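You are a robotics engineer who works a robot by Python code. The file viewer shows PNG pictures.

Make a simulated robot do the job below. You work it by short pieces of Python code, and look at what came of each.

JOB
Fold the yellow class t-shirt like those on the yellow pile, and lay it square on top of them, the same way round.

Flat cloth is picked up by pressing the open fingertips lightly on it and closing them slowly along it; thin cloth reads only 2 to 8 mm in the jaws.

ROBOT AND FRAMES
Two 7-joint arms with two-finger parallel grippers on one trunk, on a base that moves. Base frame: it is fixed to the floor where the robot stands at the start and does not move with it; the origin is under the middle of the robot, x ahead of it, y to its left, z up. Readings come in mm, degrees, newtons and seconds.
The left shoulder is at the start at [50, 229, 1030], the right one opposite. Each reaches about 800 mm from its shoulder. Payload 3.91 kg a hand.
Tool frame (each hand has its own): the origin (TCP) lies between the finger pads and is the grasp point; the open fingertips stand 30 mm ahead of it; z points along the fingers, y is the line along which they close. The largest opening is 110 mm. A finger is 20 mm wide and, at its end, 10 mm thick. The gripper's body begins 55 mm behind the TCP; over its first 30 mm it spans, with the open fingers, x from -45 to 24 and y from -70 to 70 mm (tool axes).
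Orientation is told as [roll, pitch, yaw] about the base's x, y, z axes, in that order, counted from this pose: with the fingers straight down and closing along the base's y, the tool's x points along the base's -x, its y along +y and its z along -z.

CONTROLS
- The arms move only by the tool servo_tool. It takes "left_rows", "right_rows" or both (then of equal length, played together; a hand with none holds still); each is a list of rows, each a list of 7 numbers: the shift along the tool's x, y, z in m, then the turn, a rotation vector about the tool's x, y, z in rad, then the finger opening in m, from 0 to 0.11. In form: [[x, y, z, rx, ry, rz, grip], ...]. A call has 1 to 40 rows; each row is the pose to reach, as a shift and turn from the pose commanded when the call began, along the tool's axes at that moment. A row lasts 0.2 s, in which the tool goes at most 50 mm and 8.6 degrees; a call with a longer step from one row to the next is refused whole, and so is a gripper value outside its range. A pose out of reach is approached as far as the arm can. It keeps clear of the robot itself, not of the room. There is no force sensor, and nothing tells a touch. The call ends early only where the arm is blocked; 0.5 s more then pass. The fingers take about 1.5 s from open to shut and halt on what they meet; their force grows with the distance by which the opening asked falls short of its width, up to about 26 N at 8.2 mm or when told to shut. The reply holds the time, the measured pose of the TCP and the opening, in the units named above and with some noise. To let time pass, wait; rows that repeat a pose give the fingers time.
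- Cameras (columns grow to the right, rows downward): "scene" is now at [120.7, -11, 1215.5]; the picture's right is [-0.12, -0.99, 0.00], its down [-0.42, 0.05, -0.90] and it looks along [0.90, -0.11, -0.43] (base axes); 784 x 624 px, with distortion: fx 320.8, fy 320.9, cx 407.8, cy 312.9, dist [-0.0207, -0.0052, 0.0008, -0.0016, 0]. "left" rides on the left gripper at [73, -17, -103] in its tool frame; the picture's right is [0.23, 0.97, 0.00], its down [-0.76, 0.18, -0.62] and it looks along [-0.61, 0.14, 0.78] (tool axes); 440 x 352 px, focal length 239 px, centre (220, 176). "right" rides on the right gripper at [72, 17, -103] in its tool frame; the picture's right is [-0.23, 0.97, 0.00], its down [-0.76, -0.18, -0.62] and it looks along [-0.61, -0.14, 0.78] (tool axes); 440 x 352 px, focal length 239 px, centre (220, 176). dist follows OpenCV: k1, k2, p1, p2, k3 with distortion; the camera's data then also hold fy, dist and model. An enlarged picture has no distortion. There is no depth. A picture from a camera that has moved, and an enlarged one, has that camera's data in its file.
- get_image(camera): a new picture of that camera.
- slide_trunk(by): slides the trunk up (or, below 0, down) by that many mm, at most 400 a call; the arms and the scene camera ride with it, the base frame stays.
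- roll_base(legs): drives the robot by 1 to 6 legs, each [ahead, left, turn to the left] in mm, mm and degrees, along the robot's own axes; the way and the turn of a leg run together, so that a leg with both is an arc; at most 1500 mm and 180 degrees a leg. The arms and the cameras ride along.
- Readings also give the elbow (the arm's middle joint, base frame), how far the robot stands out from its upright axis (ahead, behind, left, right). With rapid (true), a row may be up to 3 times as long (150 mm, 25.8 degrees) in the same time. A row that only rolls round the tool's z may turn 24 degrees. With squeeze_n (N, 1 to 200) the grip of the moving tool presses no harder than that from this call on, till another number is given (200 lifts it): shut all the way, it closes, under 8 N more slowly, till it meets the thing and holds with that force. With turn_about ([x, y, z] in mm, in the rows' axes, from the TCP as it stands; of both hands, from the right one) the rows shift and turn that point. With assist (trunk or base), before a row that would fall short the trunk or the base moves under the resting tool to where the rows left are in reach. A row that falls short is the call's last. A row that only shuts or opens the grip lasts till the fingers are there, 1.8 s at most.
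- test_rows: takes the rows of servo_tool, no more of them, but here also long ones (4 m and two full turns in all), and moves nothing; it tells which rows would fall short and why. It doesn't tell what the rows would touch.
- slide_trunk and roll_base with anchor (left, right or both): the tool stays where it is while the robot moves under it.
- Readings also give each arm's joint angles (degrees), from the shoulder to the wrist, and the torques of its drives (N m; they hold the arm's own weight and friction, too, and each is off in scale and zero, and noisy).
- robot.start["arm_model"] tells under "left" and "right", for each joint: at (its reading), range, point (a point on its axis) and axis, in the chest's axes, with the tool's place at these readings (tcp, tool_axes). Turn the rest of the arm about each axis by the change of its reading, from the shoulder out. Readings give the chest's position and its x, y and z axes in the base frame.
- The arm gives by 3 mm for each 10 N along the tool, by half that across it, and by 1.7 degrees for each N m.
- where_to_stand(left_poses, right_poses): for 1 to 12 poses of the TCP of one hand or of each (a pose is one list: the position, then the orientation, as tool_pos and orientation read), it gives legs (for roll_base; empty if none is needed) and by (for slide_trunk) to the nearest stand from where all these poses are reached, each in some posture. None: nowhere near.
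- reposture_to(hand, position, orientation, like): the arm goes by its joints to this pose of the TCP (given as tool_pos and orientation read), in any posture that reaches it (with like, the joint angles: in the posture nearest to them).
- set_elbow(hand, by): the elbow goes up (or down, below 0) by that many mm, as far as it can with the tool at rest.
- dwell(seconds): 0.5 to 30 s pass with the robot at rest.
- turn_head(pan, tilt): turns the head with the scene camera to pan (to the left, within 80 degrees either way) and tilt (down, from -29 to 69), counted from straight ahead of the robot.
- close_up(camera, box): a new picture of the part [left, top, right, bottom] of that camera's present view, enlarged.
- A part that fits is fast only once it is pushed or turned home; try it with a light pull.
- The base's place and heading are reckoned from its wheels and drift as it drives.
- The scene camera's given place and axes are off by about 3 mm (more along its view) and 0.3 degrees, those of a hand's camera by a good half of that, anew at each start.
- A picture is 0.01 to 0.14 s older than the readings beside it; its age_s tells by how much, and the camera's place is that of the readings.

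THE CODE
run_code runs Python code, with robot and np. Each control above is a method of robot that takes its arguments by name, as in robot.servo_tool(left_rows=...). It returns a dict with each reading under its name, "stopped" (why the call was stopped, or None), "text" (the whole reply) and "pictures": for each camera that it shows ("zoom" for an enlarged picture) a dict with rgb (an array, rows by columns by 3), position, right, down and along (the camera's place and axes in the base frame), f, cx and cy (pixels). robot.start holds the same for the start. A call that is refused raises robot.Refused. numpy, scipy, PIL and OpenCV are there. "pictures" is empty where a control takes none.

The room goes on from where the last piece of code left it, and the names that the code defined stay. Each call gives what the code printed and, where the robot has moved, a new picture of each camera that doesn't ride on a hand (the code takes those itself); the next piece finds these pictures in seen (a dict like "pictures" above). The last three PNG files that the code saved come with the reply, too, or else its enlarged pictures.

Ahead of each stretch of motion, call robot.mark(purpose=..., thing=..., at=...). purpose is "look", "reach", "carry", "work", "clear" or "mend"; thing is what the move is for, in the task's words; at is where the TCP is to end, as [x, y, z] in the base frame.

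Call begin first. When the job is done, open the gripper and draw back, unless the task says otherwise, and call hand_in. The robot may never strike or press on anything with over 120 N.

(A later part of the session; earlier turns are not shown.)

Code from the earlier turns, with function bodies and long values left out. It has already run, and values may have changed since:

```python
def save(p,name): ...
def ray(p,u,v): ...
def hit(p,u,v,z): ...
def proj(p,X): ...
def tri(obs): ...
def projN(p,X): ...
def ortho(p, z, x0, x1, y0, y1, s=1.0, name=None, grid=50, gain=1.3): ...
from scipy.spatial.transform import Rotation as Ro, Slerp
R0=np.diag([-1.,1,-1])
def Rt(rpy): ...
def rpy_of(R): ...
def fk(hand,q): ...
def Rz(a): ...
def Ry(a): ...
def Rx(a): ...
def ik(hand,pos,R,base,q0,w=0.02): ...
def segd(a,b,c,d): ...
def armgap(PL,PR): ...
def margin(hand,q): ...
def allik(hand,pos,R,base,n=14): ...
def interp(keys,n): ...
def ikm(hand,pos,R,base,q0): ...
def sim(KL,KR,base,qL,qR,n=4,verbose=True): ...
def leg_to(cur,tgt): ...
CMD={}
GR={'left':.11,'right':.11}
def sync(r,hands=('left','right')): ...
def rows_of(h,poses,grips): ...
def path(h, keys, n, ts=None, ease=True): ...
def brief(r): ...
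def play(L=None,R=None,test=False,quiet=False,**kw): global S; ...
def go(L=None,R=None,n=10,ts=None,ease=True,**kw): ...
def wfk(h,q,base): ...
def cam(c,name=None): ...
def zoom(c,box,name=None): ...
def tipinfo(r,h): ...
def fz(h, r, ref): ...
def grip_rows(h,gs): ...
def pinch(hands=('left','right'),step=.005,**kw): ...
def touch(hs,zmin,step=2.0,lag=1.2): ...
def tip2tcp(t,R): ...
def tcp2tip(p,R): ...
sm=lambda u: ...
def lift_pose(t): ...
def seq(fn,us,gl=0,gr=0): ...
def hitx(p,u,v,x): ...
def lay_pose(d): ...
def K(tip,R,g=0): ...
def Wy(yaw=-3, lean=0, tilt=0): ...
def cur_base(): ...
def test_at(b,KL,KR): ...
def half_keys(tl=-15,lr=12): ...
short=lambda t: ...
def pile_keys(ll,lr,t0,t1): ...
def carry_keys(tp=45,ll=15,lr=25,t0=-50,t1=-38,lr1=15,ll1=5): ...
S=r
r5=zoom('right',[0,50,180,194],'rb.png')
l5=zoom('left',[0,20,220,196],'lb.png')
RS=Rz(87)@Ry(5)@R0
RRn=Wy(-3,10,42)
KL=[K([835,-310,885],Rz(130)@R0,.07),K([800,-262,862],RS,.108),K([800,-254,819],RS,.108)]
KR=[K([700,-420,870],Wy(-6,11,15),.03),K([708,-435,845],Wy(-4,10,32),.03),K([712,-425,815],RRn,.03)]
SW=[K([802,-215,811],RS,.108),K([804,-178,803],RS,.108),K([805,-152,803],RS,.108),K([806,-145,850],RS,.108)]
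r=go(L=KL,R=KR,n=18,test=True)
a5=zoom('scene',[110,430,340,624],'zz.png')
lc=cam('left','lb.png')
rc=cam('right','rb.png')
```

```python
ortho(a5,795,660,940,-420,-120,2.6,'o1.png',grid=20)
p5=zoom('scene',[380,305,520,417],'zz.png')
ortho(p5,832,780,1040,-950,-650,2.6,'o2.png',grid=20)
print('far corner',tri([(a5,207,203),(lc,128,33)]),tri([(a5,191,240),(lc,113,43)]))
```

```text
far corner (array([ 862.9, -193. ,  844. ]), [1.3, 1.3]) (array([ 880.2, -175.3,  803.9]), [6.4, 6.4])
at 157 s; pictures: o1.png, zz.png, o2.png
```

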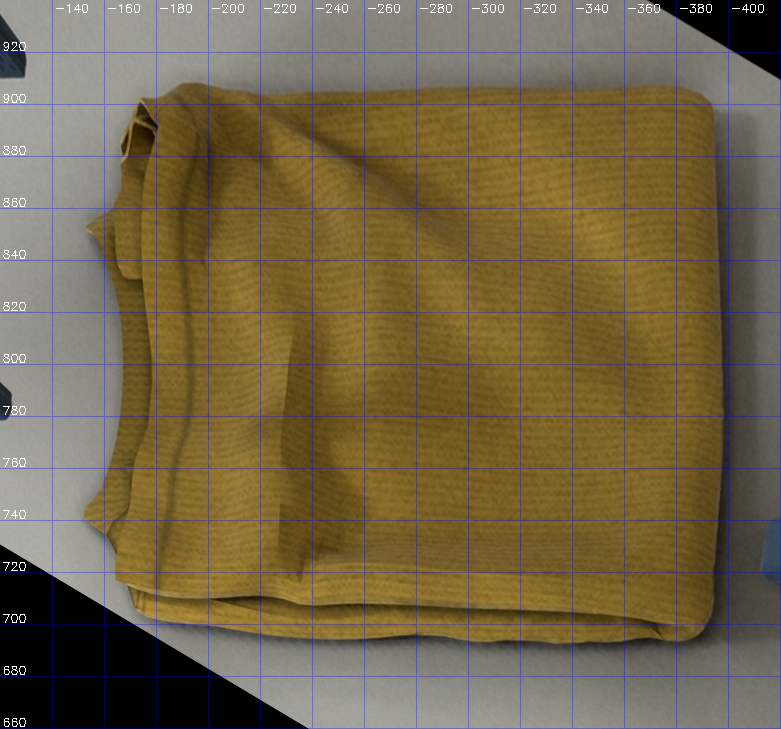

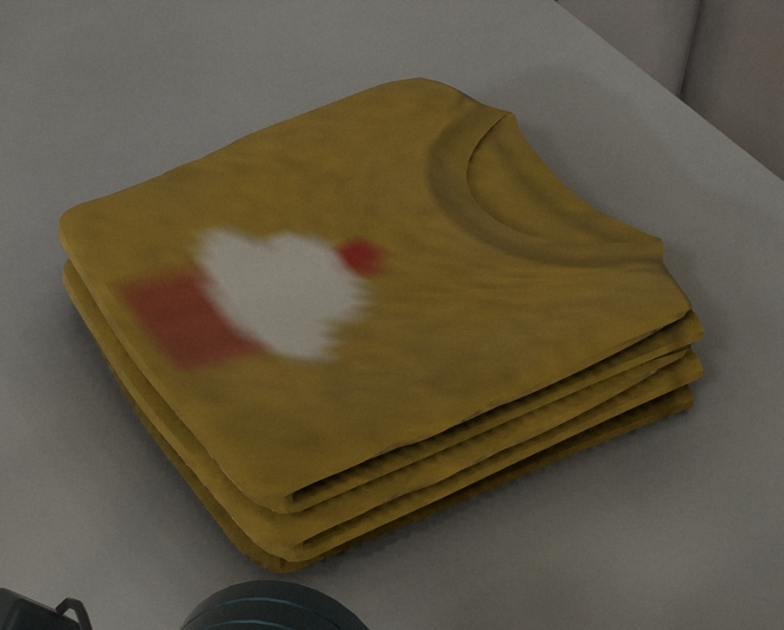

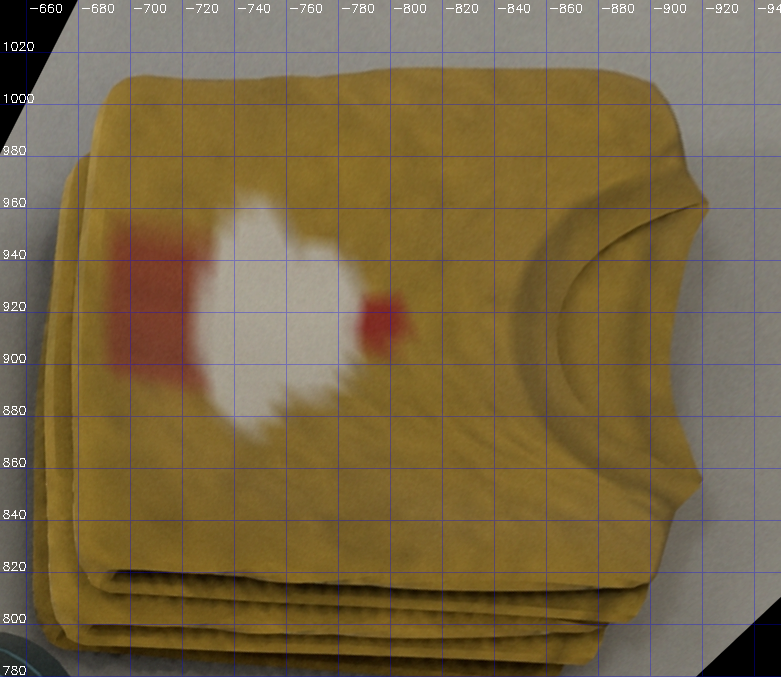

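```python
l6=zoom('left',[80,0,220,112],'lb.png'); a6=zoom('scene',[135,470,205,540],'zz.png')
```

```text
at 157 s; pictures: lb.png, zz.png
```

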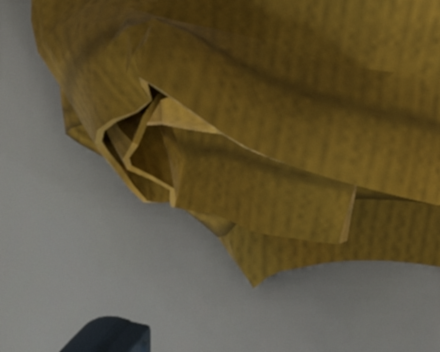

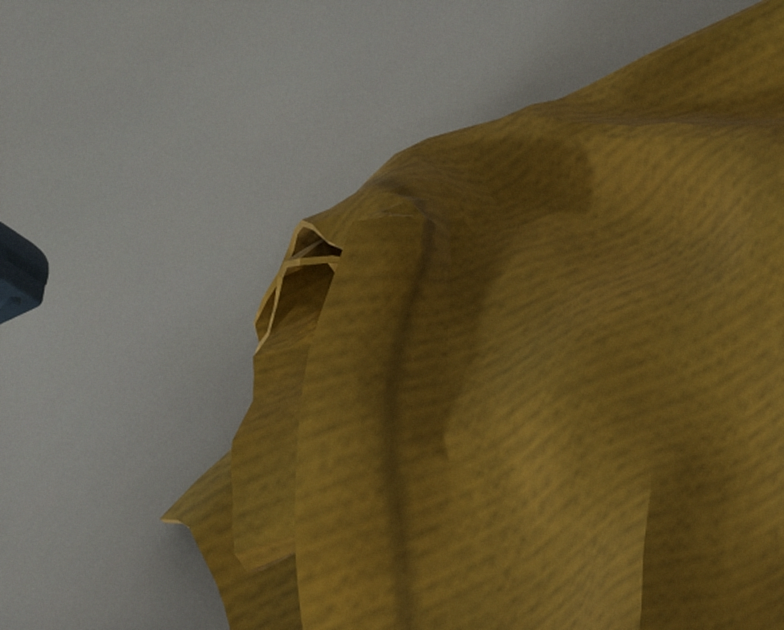

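```python
RRn=Wy(0,8,45); RLn=Wy(0,0,45)
cc=np.array([0,np.cos(np.radians(45)),np.sin(np.radians(45))])
def KP(e,R,w):  # e: the lower pad's end edge
    c=R[:,1]*np.sign(R[2,1]); return K(np.array(e,float)+c*w*500,R,w)
KL=[K([850,-230,885],Rz(120)@R0,.08),K([880,-350,885],Wy(-12,0,12),.05),K([882,-415,845],Wy(0,0,35),.034),KP([880,-412,796],RLn,.034)]
KR=[KP([714,-412,798],RRn,.034)]
p=(path('left',KL,22,ts=[.27,.58,.84,1]),path('right',KR,22))
r=play(*p,test=True)
if 'every row' in r['text']:
    robot.mark(purpose='reach',thing='folded edge of the yellow t-shirt',at=KL[-1][0].tolist())
    play(*p); ref=S
    l6=zoom('left',[120,20,320,180],'lb.png'); r6=zoom('right',[120,20,320,180],'rb.png'); a6=zoom('scene',[230,410,390,560],'zz.png')
```

```text
every row is in reach
Traceback (most recent call last):
  File "code84", line 11, in <module>
    play(*p); ref=S
    ~~~~^^^^
  File "code18", line 30, in play
    r=robot.servo_tool(**a,**kw); S=r
Refused: row 9 steps farther than a row can; nothing moved
at 157 s; pictures: scene
```

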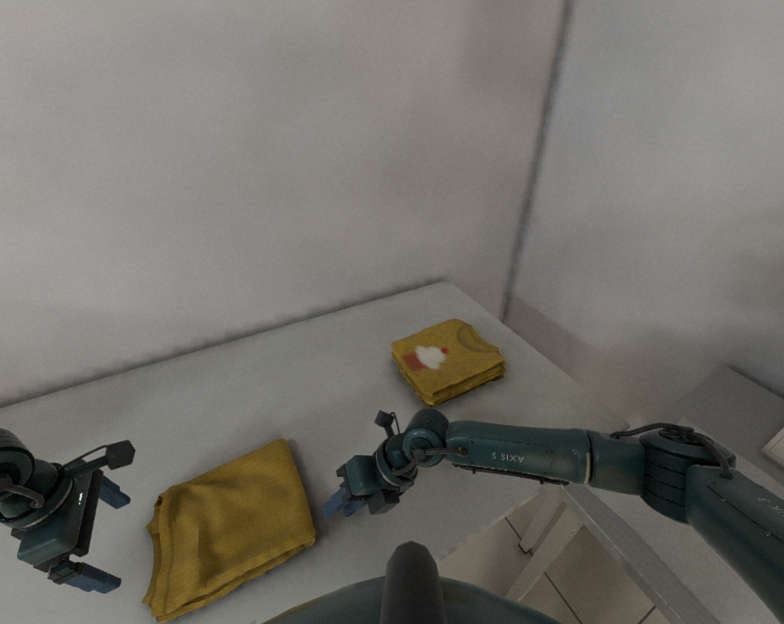

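```python
def maxstep(h,X):
    P=[CMD[h]]+list(X[0]); return max(np.linalg.norm(b[0]-a[0]) for a,b in zip(P,P[1:])),max(np.degrees(Ro.from_matrix(a[1].T@b[1]).magnitude()) for a,b in zip(P,P[1:]))
p=(path('left',KL,25,ts=[.26,.62,.86,1]),path('right',KR,25)); print(maxstep('left',p[0]))
play(*p); ref=S
l6=zoom('left',[120,20,320,180],'lb.png'); r6=zoom('right',[120,20,320,180],'rb.png'); a6=zoom('scene',[230,410,390,560],'zz.png')
```

```text
(np.float64(21.173345339751815), np.float64(6.857667246072644))
t 162.9 stopped None
left [880.1, -420.7, 829.6] [-44.9, 0.0, 179.9] w 34.3 q [72.0, 8.0, -111.0, 48.0, -100.0, 104.0, 74.0] tq [12.38, -0.05, 3.64, -0.49, -0.34, 0.73, 0.08] err [0.1 0.5 0.4]
right [709.7, -421.0, 831.2] [-45.2, 5.9, 174.2] w 33.2 q [51.0, 14.0, -87.0, 87.0, -94.0, 47.0, 32.0] tq [11.14, -2.38, 4.59, 3.84, 0.29, -0.43, -0.02] err [-0.1 -0.   0.2]
at 163 s; pictures: scene, lb.png, rb.png, zz.png
```

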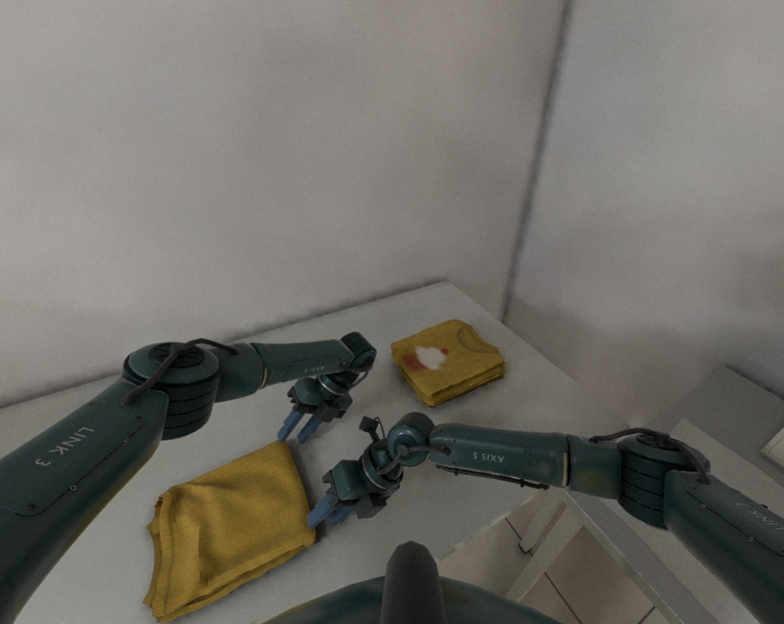

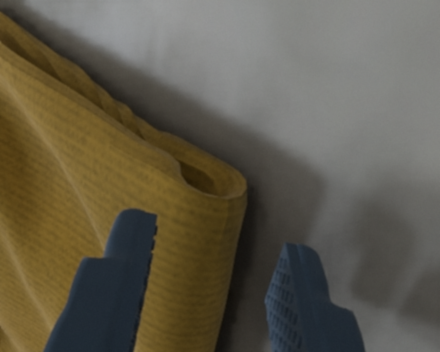

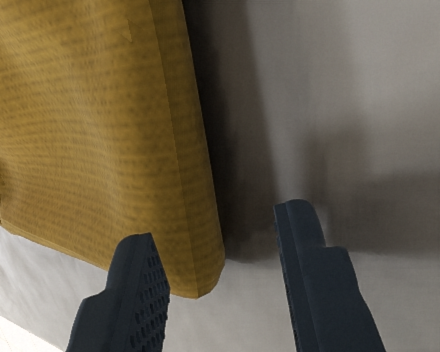

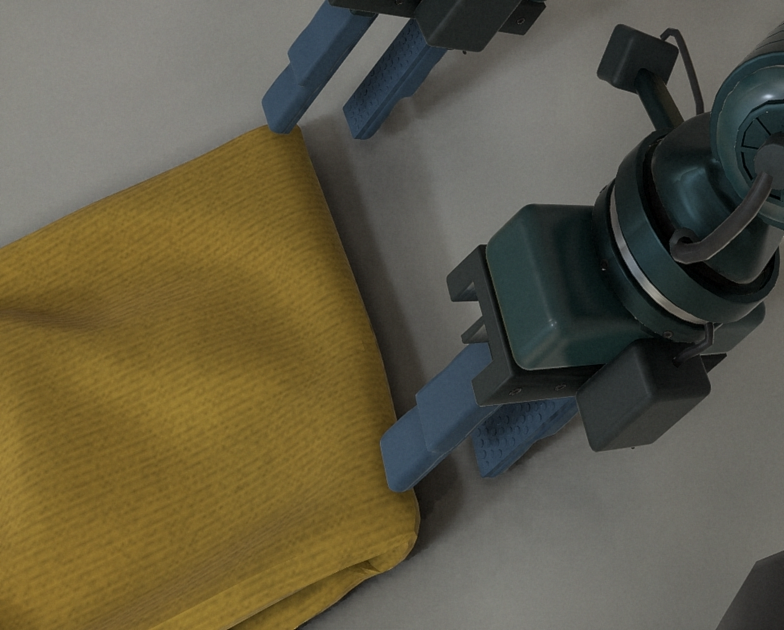

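```python
print(tri([(l6,246,188),(a6,299,128)]),tri([(r6,224,262),(a6,418,525)]),tri([(r6,198,297),(a6,395,540)]))
def edge(h):
    p,R=CMD[h]; c=R[:,1]*np.sign(R[2,1]); return tcp2tip(p,R)-c*GR[h]*500
go(L=[KP([880,-407,789],RLn,.034)],R=[KP([714,-407,793],RRn,.034)],n=2,quiet=True)
r=touch(['left','right'],810,step=2,lag=.8)
print(edge('left'),edge('right'))
l6=zoom('left',[120,20,320,180],'lb.png'); r6=zoom('right',[120,20,320,180],'rb.png'); a6=zoom('scene',[230,410,390,560],'zz.png')
```

```text
(array([ 895.9, -394. ,  795.6]), [0.4, 0.4]) (array([ 703.6, -390. ,  797.7]), [3.6, 3.6]) (array([ 696.6, -383.1,  808.4]), [1.0, 1.0])
left cmd 820.2 lag -0.1 F 0.4
right cmd 824.0 lag 3.1 F 5.0
left cmd 818.2 lag -0.4 F 1.1
left cmd 816.2 lag 0.8 F 2.4
left cmd 814.2 lag 2.4 F 6.0
[ 880. -407.  781.] [ 714. -407.  791.]
at 166 s; pictures: scene, lb.png, rb.png, zz.png
```

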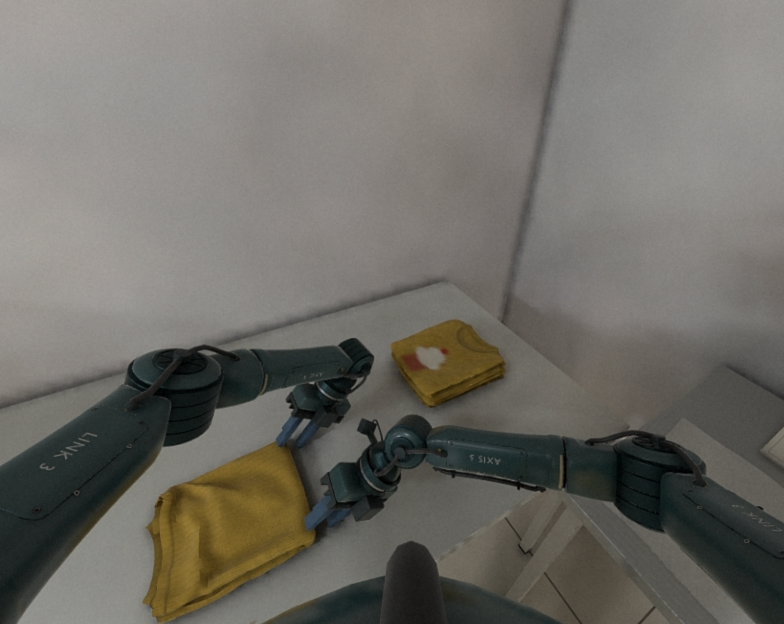

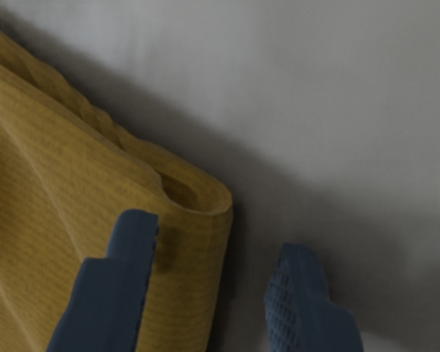

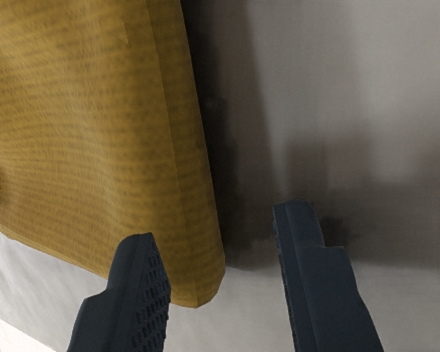

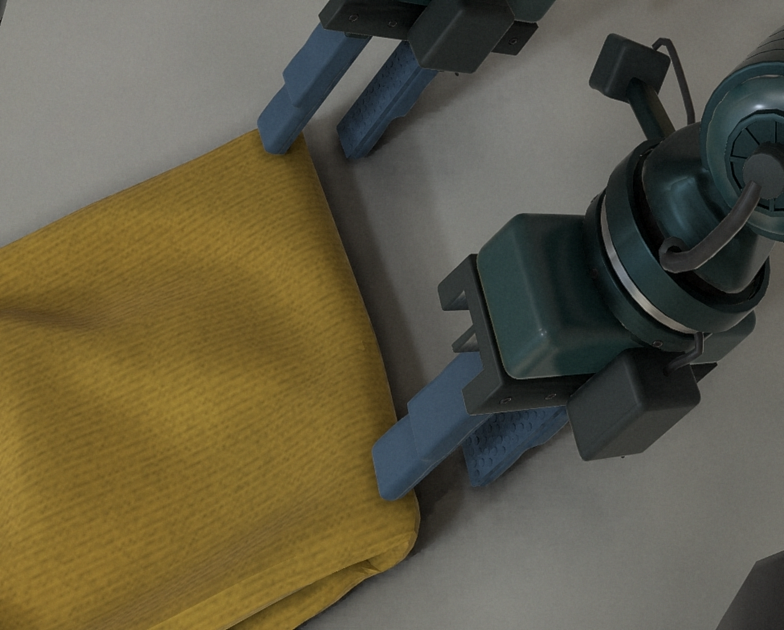

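```python
go(L=[KP([880,-400,784],RLn,.042),KP([880,-378,784],RLn,.042)],R=[KP([714,-399,794.2],RRn,.042),KP([714,-375,794.2],RRn,.042)],n=7)
l6=zoom('left',[120,20,320,180],'lb.png'); r6=zoom('right',[120,20,320,180],'rb.png'); a6=zoom('scene',[120,410,390,624],'zz.png')
```

```text
t 168.2 stopped None
left [880.7, -383.9, 820.0] [-44.9, 0.1, 179.9] w 42.3 q [72.0, 16.0, -112.0, 57.0, -101.0, 102.0, 77.0] tq [11.38, -0.03, 3.94, -0.47, -0.23, 1.0, 0.02] err [ 0.7  0.5 -0.1]
right [710.2, -382.3, 830.5] [-45.3, 5.4, 174.3] w 42.3 q [51.0, 9.0, -89.0, 85.0, -97.0, 46.0, 37.0] tq [9.98, -3.75, 4.21, 3.92, 0.22, -0.63, -0.01] err [ 0.4 -1.1  0.4]
at 168 s; pictures: scene, lb.png, rb.png, zz.png
```

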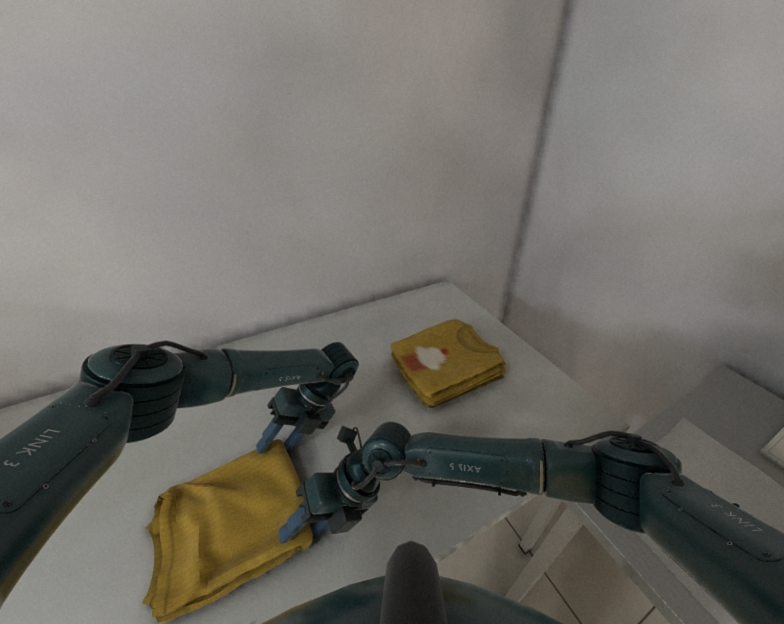

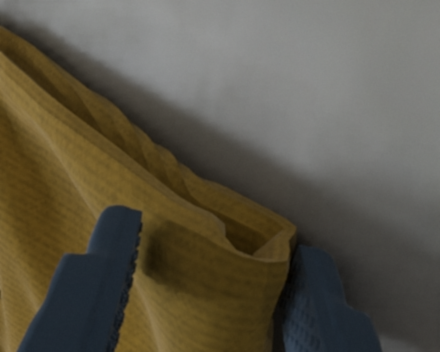

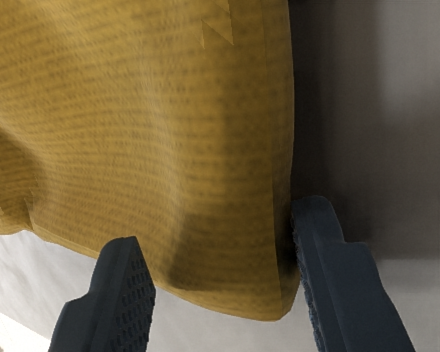

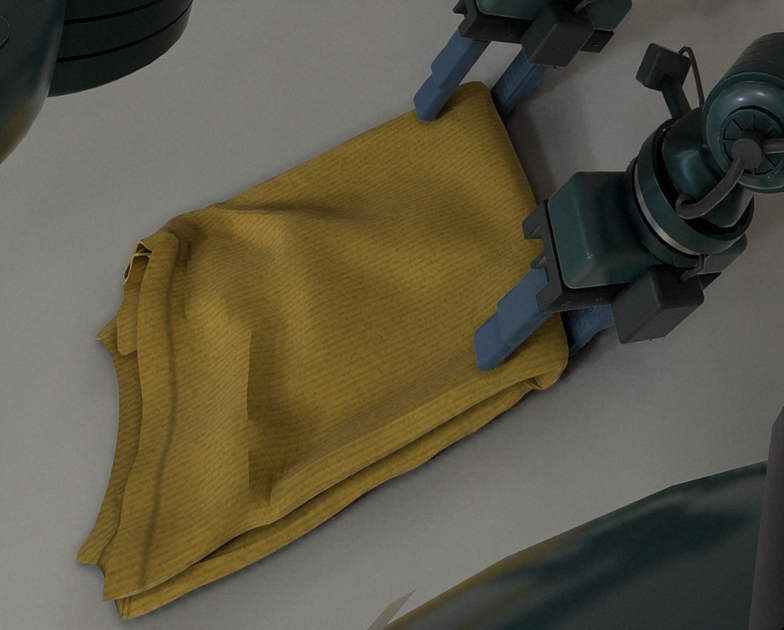

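```python
eL=np.array([880,-378,784.5]); eR=np.array([714,-375,794.5])
ws=np.r_[np.linspace(.042,.007,8)[1:]]
L_=([KP(eL,RLn,w)[:2] for w in ws]+[KP(eL,RLn,.006)[:2]],list(ws)+[0]); R_=([KP(eR,RRn,w)[:2] for w in ws]+[KP(eR,RRn,.006)[:2]],list(ws)+[0])
play(L=L_,R=R_)
l6=zoom('left',[120,20,320,180],'lb.png'); r6=zoom('right',[120,20,320,180],'rb.png'); a6=zoom('scene',[120,410,390,624],'zz.png')
```

```text
t 170.6 stopped None
left [880.7, -395.9, 809.0] [-45.3, 0.0, 180.0] w 7.0 q [71.0, 12.0, -112.0, 50.0, -101.0, 102.0, 75.0] tq [11.21, -0.38, 3.51, -0.4, -0.18, 0.06, 0.06] err [0.7 1.2 1.2]
right [710.1, -393.8, 819.5] [-45.4, 5.7, 174.4] w 7.7 q [50.0, 10.0, -88.0, 84.0, -96.0, 45.0, 33.0] tq [9.84, -2.12, 3.29, 2.45, -0.07, 0.07, -0.04] err [0.3 0.1 1.9]
at 171 s; pictures: scene, lb.png, rb.png, zz.png
```

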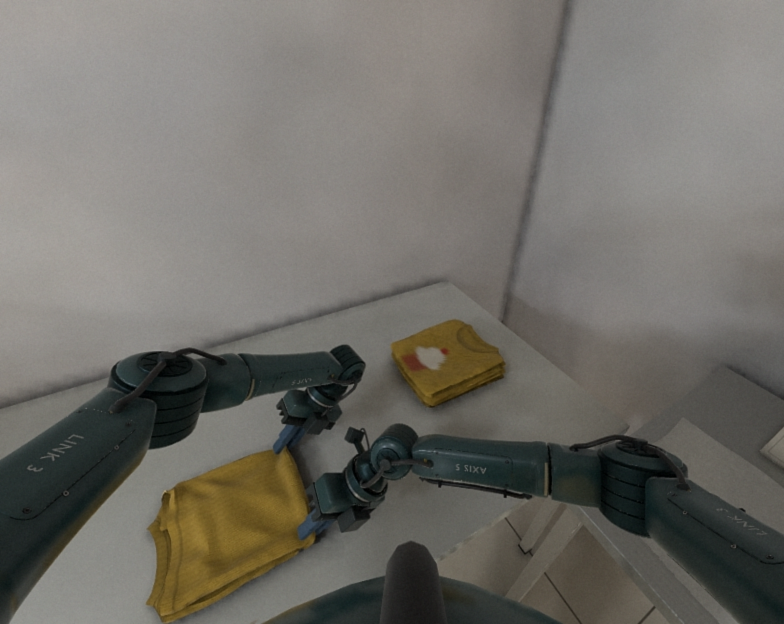

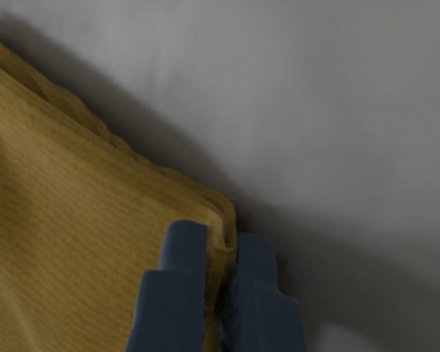

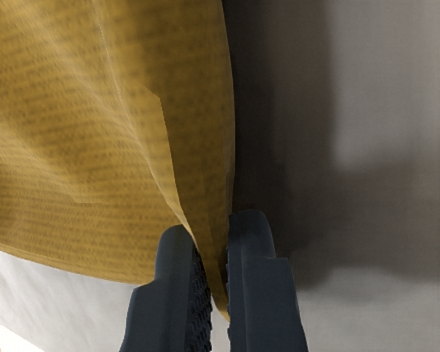

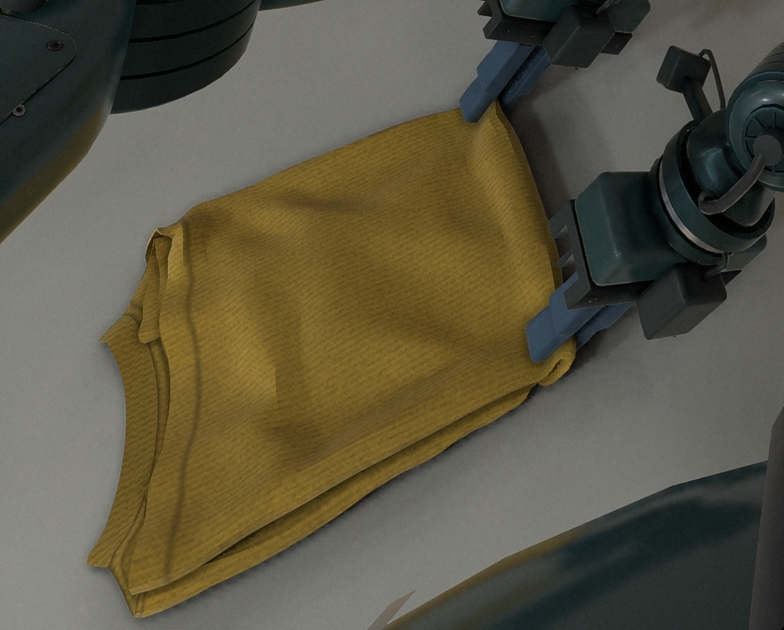

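```python
print(tcp2tip(*CMD['left']),tcp2tip(*CMD['right']))
LL=[K([880,-378,830],Wy(0,0,40)),K([882,-400,940],Wy(0,3,20)),K([890,-470,1040],Wy(0,6,0)),K([900,-540,1090],Wy(0,8,-15))]
LR=[K([714,-375,838],Wy(0,9,40)),K([716,-398,946],Wy(0,12,20)),K([724,-468,1046],Wy(0,15,0)),K([734,-538,1096],Wy(0,18,-15))]
go(L=LL,R=LR,n=20,test=True)
def drape_keys(ll=22,lr=28,t0=-52,t1=-40,lr1=15,ll1=8):
    L_=[K([900,-540,1090],Wy(0,8,-15)),K([990,-930,1080],Wy(-2,ll,t0)),K([994,-815,950],Wy(-2,(ll+ll1)/2,(t0+t1)/2)),K([998,-703,843],Wy(-2,ll1,t1)),K([998,-660,880],Wy(-2,ll1,t1+10))]
    R_=[K([734,-538,1096],Wy(0,18,-15)),K([824,-924,1084],Wy(-2,lr,t0)),K([828,-809,954],Wy(-2,(lr+lr1)/2,(t0+t1)/2)),K([832,-697,847],Wy(-2,lr1,t1)),K([832,-654,884],Wy(-2,lr1,t1+10))]
    return L_[1:],R_[1:]
for b in ([322,-490,-36,1210],[322,-510,-33,1210],[330,-520,-28,1210],[322,-470,-40,1210],[345,-530,-22,1210],[322,-500,-38,1210]):
    A,B=drape_keys(); c=cur_base(); Rm=Rz(b[2]-c[2]); ob=np.array([b[0],b[1],b[3]]); oc=np.array([c[0],c[1],c[3]])
    g=lambda k:(Rm@(k[0]-oc)+ob,Rm@k[1],0)
    print(b,short(test_at(b,[g(k) for k in LL]+A,[g(k) for k in LR]+B)))
```

```text
[ 880.         -375.87867966  786.62132034] [ 714.         -372.87867966  796.62132034]
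every row is in reach
[322, -490, -36, 1210] right hand would fall short: row 7, 8 (row 7: joint 2 at its end (1 is at the shoulder); short by 48.0 mm and 3.0 degrees; no clear posture reaches the last pose from here; it does with the base 71.0 mm ahead and 71.0 to the left and the trunk moved by -150.0)
[322, -510, -33, 1210] right hand would fall short: row 7, 8 (row 7: joint 2 at its end (1 is at the shoulder); short by 39.0 mm and 2.0 degrees; no clear posture reaches the last pose from here; it does with the base 0.0 mm ahead and 100.0 to the left)
[330, -520, -28, 1210] every row is in reach
[322, -470, -40, 1210] right hand would fall short: row 7, 8 (row 7: joint 2 at its end (1 is at the shoulder); short by 70.0 mm and 4.0 degrees; no clear posture reaches the last pose from here; it does with the base 71.0 mm ahead and 71.0 to the left and the trunk moved by -150.0)
[345, -530, -22, 1210] every row is in reach
[322, -500, -38, 1210] right hand would fall short: row 7, 8 (row 7: joint 2 at its end (1 is at the shoulder); short by 75.0 mm and 4.0 degrees; no clear posture reaches the last pose from here; it does with the base 71.0 mm ahead and 71.0 to the left and the trunk moved by -150.0)
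at 171 s; pictures: scene
```

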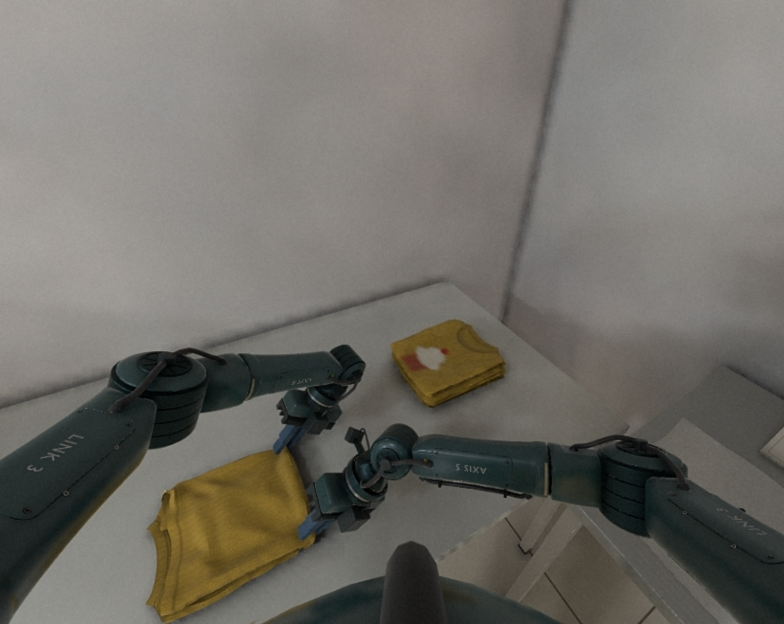

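```python
robot.mark(purpose='carry',thing='folded yellow class t-shirt',at=tip2tcp([998,-703,843],Wy(-2,8,-40)).tolist())
LL=[K([880,-376,830],Wy(0,0,40)),K([881,-385,940],Wy(0,3,20)),K([885,-420,1040],Wy(0,6,0)),K([890,-470,1088],Wy(0,8,-15))]
LR=[K([714,-373,838],Wy(0,9,40)),K([715,-383,946],Wy(0,12,20)),K([719,-418,1046],Wy(0,15,0)),K([724,-468,1093],Wy(0,18,-15))]
r=go(L=LL,R=LR,n=20,test=True)
if 'every row' in r['text']:
    go(L=LL,R=LR,n=20)
    lc=cam('left','lb.png'); rc=cam('right','rb.png'); zoom('scene',[150,250,450,550],'zz.png')
```

```text
every row is in reach
t 175.0 stopped None
left [886.1, -461.2, 1116.5] [15.3, 8.0, -178.1] w 6.3 q [97.0, 46.0, -83.0, 101.0, -90.0, 85.0, 86.0] tq [9.96, -0.27, 6.82, -0.27, -0.21, -0.48, 0.05] err [ 0.3  1.1 -0.2]
right [714.7, -460.6, 1121.0] [15.9, 17.2, -175.2] w 7.0 q [105.0, -4.0, -86.0, 101.0, -96.0, 99.0, 70.0] tq [12.24, 0.98, 5.25, -1.33, -0.61, 0.31, 0.07] err [-0.   0.   0.4]
at 176 s; pictures: scene, lb.png, rb.png, zz.png
```

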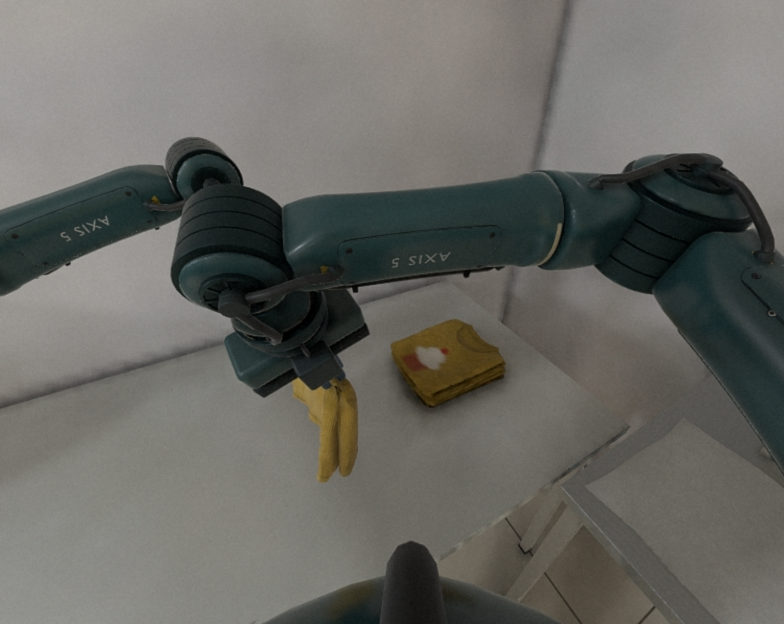

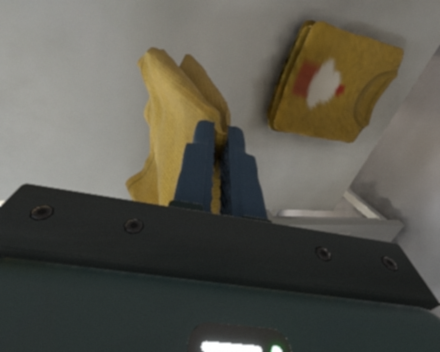

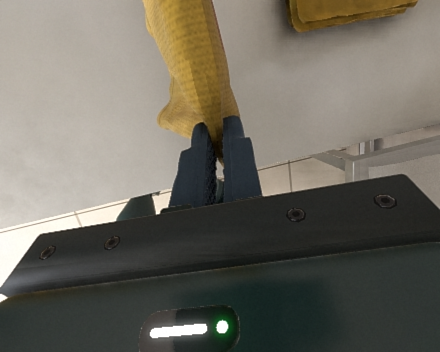

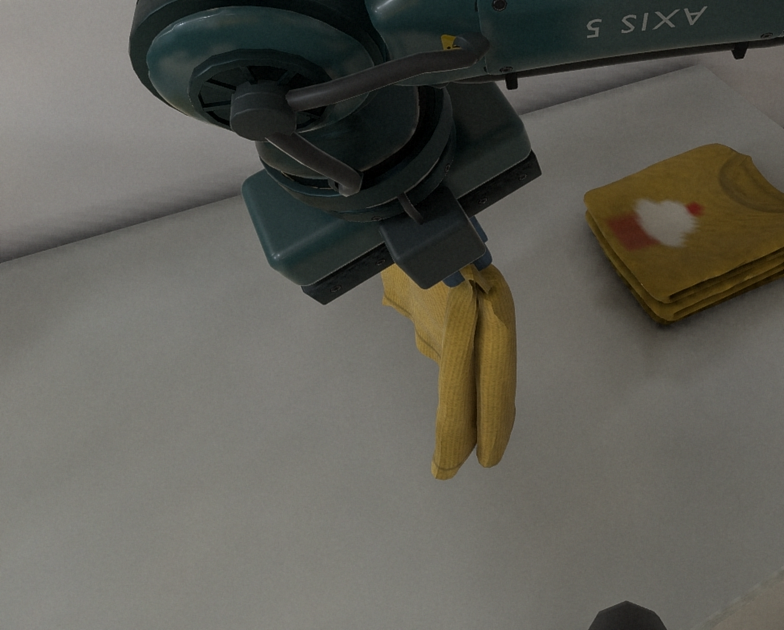

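```python
c=S['robot x, y, heading']
m=[336,-385,-30]
r=robot.roll_base(legs=[leg_to(c,m),leg_to(m,[330,-500,-29])]); S=r; sync(r); print(r['stopped'],r['robot x, y, heading'],r['chest position']); brief(r)
print(tcp2tip(*CMD['left']),tcp2tip(*CMD['right']))
lc=cam('left','lb.png'); rc=cam('right','rb.png'); a7=zoom('scene',[220,280,520,520],'zz.png')
```

```text
None [331.1, -491.4, -29.0] [331.1, -496.0, 1209.6]
t 178.8 stopped None
left [863.7, -586.4, 1116.6] [15.2, 8.0, -176.5] w 6.3 q [97.0, 46.0, -83.0, 100.0, -90.0, 85.0, 86.0] tq [10.16, -0.4, 6.79, -0.51, -0.26, -0.32, 0.08] err [0. 0. 0.]
right [692.8, -590.2, 1120.7] [15.8, 17.3, -173.6] w 7.0 q [105.0, -4.0, -86.0, 101.0, -96.0, 98.0, 70.0] tq [12.26, 1.2, 5.27, -1.78, -0.5, 0.18, -0.02] err [0. 0. 0.]
[ 868.20180299 -594.00503178 1087.93124939] [ 702.24120997 -597.36063145 1093.13935938]
at 179 s; pictures: scene, lb.png, rb.png, zz.png
```

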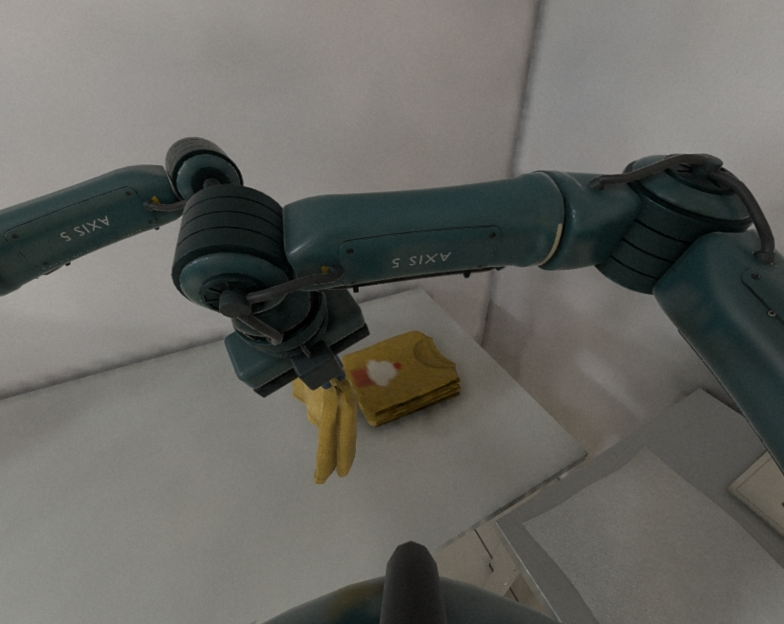

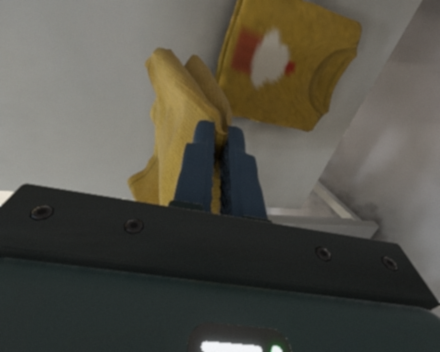

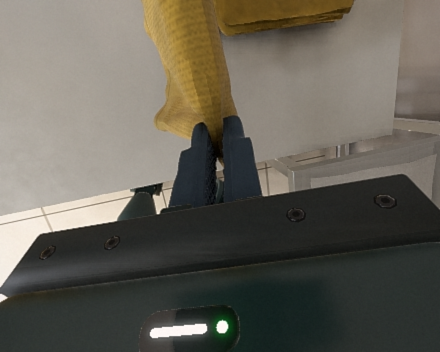

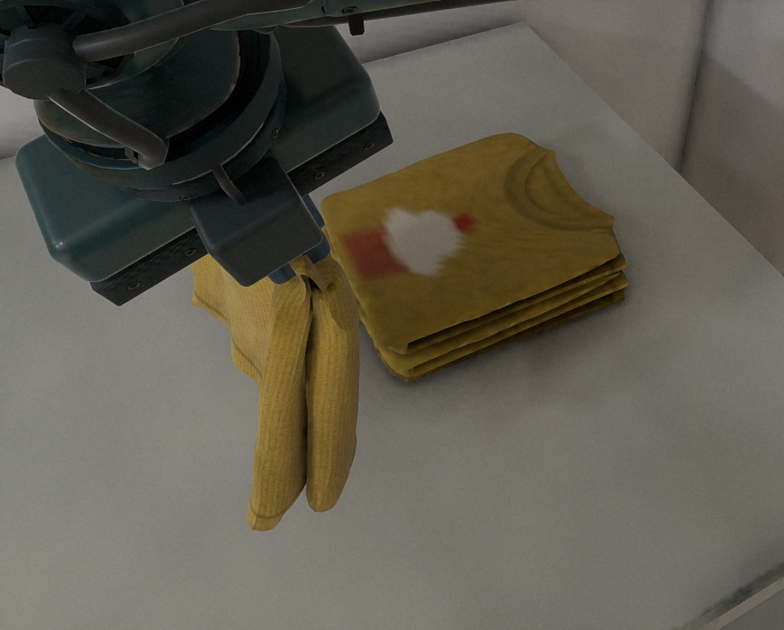

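```python
l7=zoom('left',[200,0,380,144],'lb.png')
ortho(a7,832,780,1040,-950,-650,2.6,'o2.png',grid=20)
ortho(l7,832,780,1040,-950,-650,2.6,'o1.png',grid=20,gain=1.8)
print('hem near',tri([(a7,256,528),(rc,158,122)]),tri([(a7,256,528),(lc,130,187)]))
print('hem far',tri([(a7,194,302),(lc,150,52)]))
print('neck near',tri([(a7,615,217),(lc,328,113)]),'neck far',tri([(a7,553,151),(lc,357,52)]))
```

```text
hem near (array([ 704.7, -549.3,  892.6]), [0.7, 0.7]) (array([ 698.4, -549.6,  903.6]), [0.5, 0.5])
hem far (array([ 886.7, -558.5,  893.7]), [1.4, 1.4])
neck near (array([ 849.1, -914.6,  835.7]), [3.0, 3.0]) neck far (array([ 962.1, -920.5,  828.7]), [2.6, 2.6])
at 179 s; pictures: lb.png, o2.png, o1.png
```

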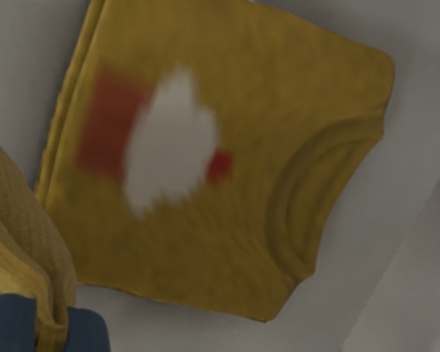

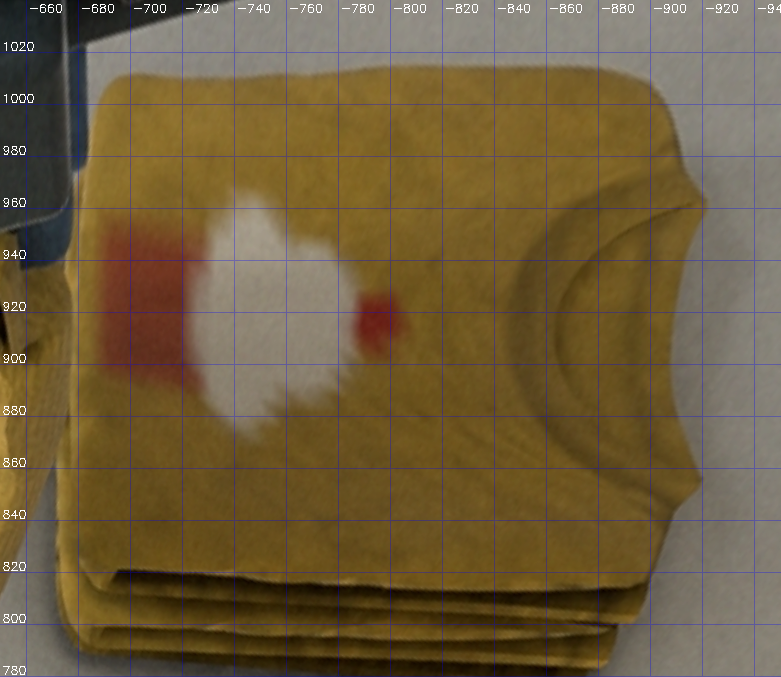

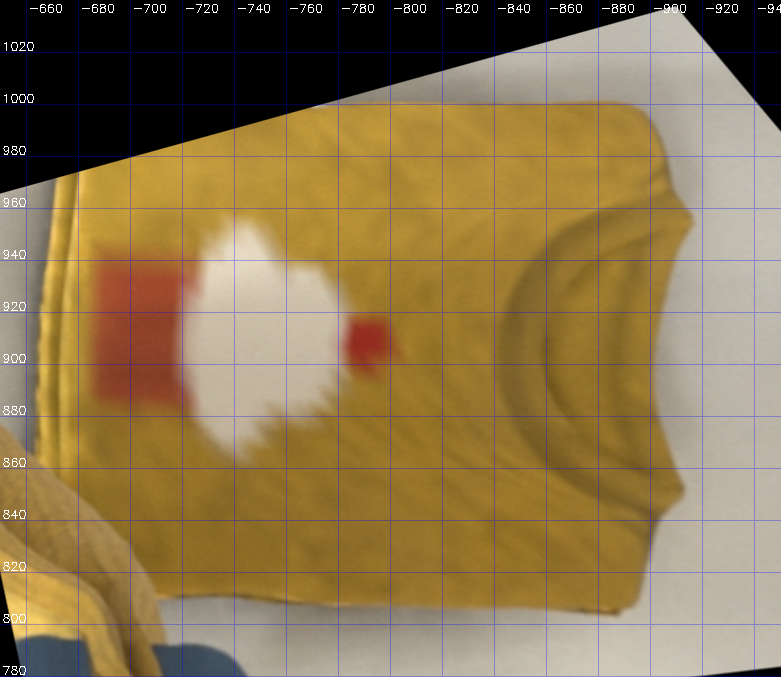

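```python
def drape2(y0,ll,lr,t0,t1=-40,ll1=8,lr1=15):
    L_=[K([940,-740,1092],Wy(-1,(8+ll)/2,(t0-15)/2)),K([982,y0,1085],Wy(-2,ll,t0)),K([982,y0,1040],Wy(-2,ll,t0)),K([986,-815,935],Wy(-2,(ll+ll1)/2,(t0+t1)/2)),K([990,-699,848],Wy(-2,ll1,t1)),K([990,-660,880],Wy(-2,ll1,t1+10))]
    R_=[K([774,-738,1096],Wy(-1,(18+lr)/2,(t0-15)/2)),K([816,y0+6,1089],Wy(-2,lr,t0)),K([816,y0+6,1044],Wy(-2,lr,t0)),K([820,-809,939],Wy(-2,(lr+lr1)/2,(t0+t1)/2)),K([824,-693,852],Wy(-2,lr1,t1)),K([824,-654,884],Wy(-2,lr1,t1+10))]
    return L_,R_
c=cur_base()
for y0,ll,lr,t0 in ((-925,25,32,-60),(-935,28,36,-65),(-945,32,42,-72),(-945,25,32,-75),(-955,35,45,-78)):
    print(y0,ll,lr,t0,short(test_at(c,*drape2(y0,ll,lr,t0))))
for b in ([331,-496,-29,1120],[325,-510,-36,1210],[325,-510,-36,1120],[340,-525,-29,1210]):
  for y0,ll,lr,t0 in ((-945,25,32,-60),(-960,28,36,-68)):
    print(b,y0,short(test_at(b,*drape2(y0,ll,lr,t0))))
```

```text
-925 25 32 -60 every row is in reach
-935 28 36 -65 every row is in reach
-945 32 42 -72 every row is in reach
-945 25 32 -75 every row is in reach
-955 35 45 -78 every row is in reach
[331, -496, -29, 1120] -945 every row is in reach
[331, -496, -29, 1120] -960 every row is in reach
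[325, -510, -36, 1210] -945 right hand would fall short: row 5, 6 (row 5: joint 2 at its end (1 is at the shoulder); short by 53.0 mm and 5.0 degrees; no clear posture reaches the last pose from here; it does with the base 71.0 mm ahead and 71.0 to the left; it does with the tool turned by [11.0, -7.0, 8.0] degrees about the base axes)
[325, -510, -36, 1210] -960 right hand would fall short: row 5, 6 (row 5: joint 2 at its end (1 is at the shoulder); short by 52.0 mm and 7.0 degrees; no clear posture reaches the last pose from here; it does with the base 71.0 mm ahead and 71.0 to the left; it does with the tool turned by [11.0, -7.0, 8.0] degrees about the base axes)
[325, -510, -36, 1120] -945 right hand would fall short: row 5, 6 (row 5: joint 2 at its end (1 is at the shoulder); short by 35.0 mm and 3.0 degrees; no clear posture reaches the last pose from here; it does with the base 71.0 mm ahead and 71.0 to the left; it does with the tool turned by [11.0, -7.0, 8.0] degrees about the base axes)
[325, -510, -36, 1120] -960 right hand would fall short: row 5, 6 (row 5: joint 2 at its end (1 is at the shoulder); short by 35.0 mm and 4.0 degrees; no clear posture reaches the last pose from here; it does with the base 71.0 mm ahead and 71.0 to the left; it does with the tool turned by [11.0, -7.0, 8.0] degrees about the base axes)
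[340, -525, -29, 1210] -945 every row is in reach
[340, -525, -29, 1210] -960 every row is in reach
at 179 s; pictures: scene
```

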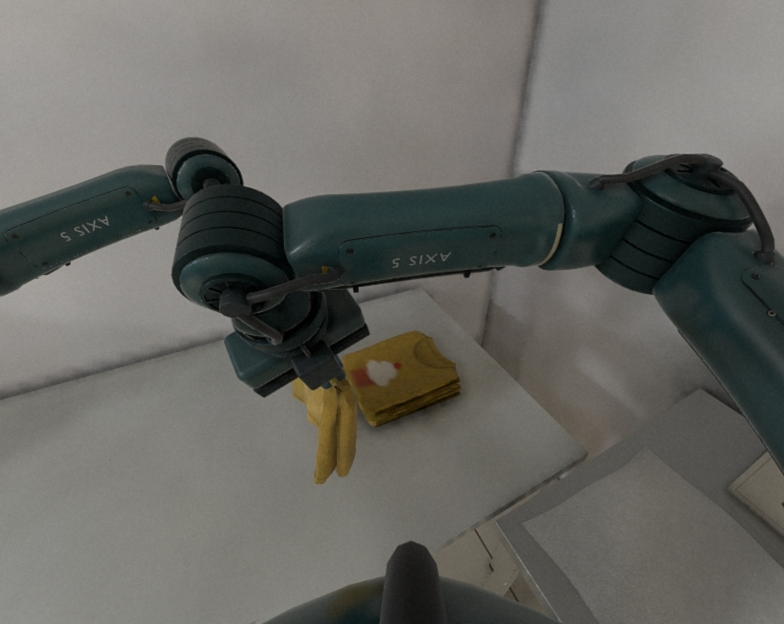

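```python
A,B=drape2(-940,22,29,-70)
print(short(test_at(cur_base(),A,B)))
KL=[K([945,-735,1094],Wy(-1,14,-42)),A[1]]; KR=[K([779,-733,1098],Wy(-1,23,-42)),B[1]]
p=(path('left',KL,18),path('right',KR,18)); print(maxstep('left',p[0]))
r=play(*p,test=True)
if 'every row' in r['text']:
    play(*p)
    lc=cam('left','lb.png'); rc=cam('right','rb.png'); a7=zoom('scene',[320,220,560,450],'zz.png')
```

```text
every row is in reach
(np.float64(25.517470866244707), np.float64(4.001803391511665))
every row is in reach
t 183.8 stopped None
left [971.5, -913.5, 1094.1] [71.5, 7.4, -161.0] w 6.3 q [78.0, -3.0, -65.0, 30.0, -92.0, 22.0, 56.0] tq [14.48, -0.37, 3.94, 2.75, 0.22, -1.24, 0.01] err [-0.2 -0.  -0.4]
right [802.1, -909.2, 1098.2] [72.3, 9.8, -154.4] w 6.6 q [110.0, 10.0, -127.0, 91.0, -137.0, 89.0, 43.0] tq [15.54, -0.28, 4.27, -2.57, -0.92, 0.69, 0.03] err [-0.2 -0.3  0.2]
at 186 s; pictures: scene, lb.png, rb.png, zz.png
```

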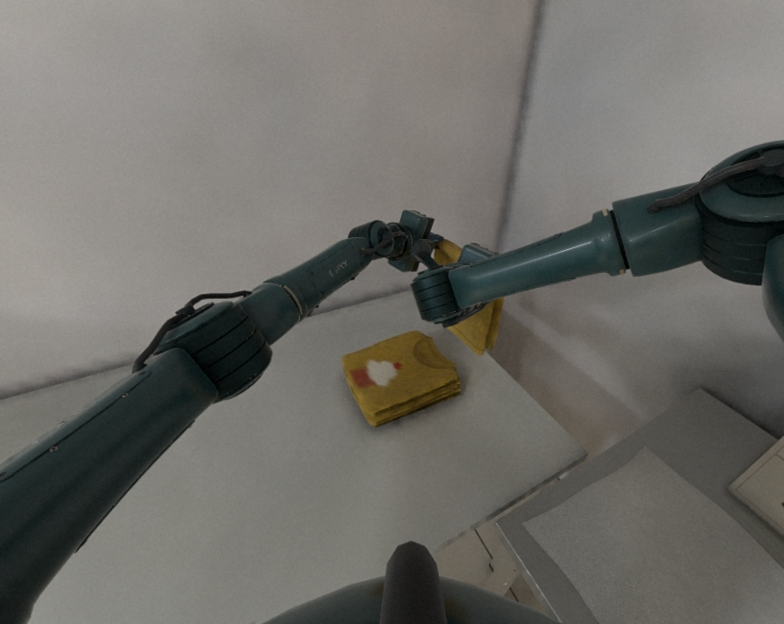

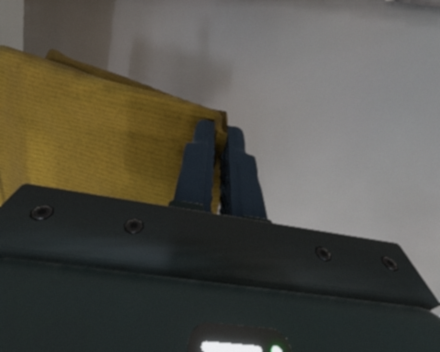

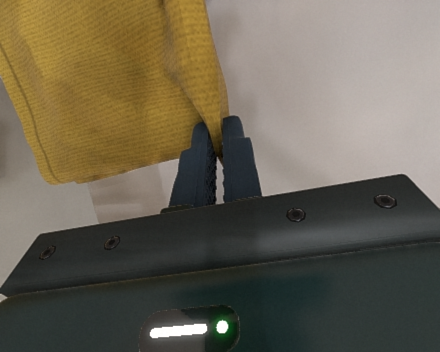

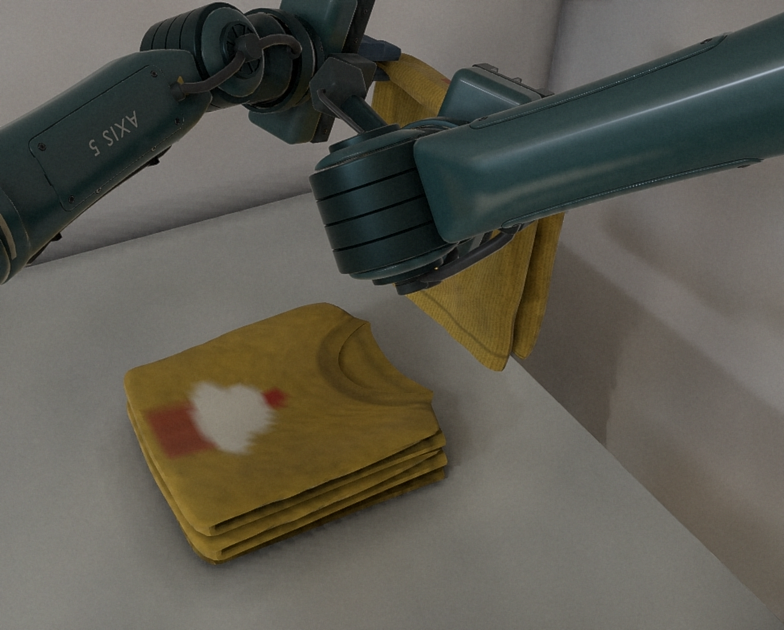

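```python
print('hem near',tri([(a7,500,371),(rc,48,183)]))
print('shoulder near',hitx(a7,522,358,812),hitx(a7,522,358,800))
```

```text
hem near (array([ 805. , -938.8,  886.1]), [5.3, 5.3])
shoulder near [ 812.         -975.15077322  881.21585013] [ 800.         -961.79121301  896.95051063]
at 186 s; pictures: none, as the robot has not moved
```

```python
def DK(y,z,t,f):
    return (K([982+7*f,y-3,z],Wy(-2,22-16*f,t)),K([816+7*f,y+3,z+4],Wy(-2,29-15*f,t)))
keys=[DK(-928,1058,-69,.03),DK(-897,1038,-65,.15),DK(-848,1003,-58,.35),DK(-780,938,-50,.65),DK(-732,886,-44,.9),DK(-706,858,-42,1)]
KL=[k[0] for k in keys]; KR=[k[1] for k in keys]; ts=[.11,.23,.42,.7,.89,1]
r=go(L=KL,R=KR,n=26,ts=ts,test=True)
if 'every row' in r['text']:
    go(L=KL,R=KR,n=26,ts=ts)
    lc=cam('left','lb.png'); rc=cam('right','rb.png'); a7=zoom('scene',[300,300,500,460],'zz.png')
```

```text
every row is in reach
t 191.1 stopped None
left [985.9, -689.3, 880.5] [42.5, 4.6, -178.0] w 6.3 q [62.0, 25.0, -69.0, 48.0, -84.0, 46.0, 35.0] tq [12.86, 1.22, 4.53, 2.22, 0.12, -0.37, 0.07] err [-0.7 -0.4  0.3]
right [815.9, -683.9, 883.9] [43.0, 10.5, -172.5] w 6.6 q [78.0, -22.0, -118.0, 51.0, -122.0, 89.0, 51.0] tq [13.42, -3.18, 3.09, -0.83, -0.58, 0.19, 0.06] err [-0.5 -0.6  0.3]
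at 191 s; pictures: scene, lb.png, rb.png, zz.png
```

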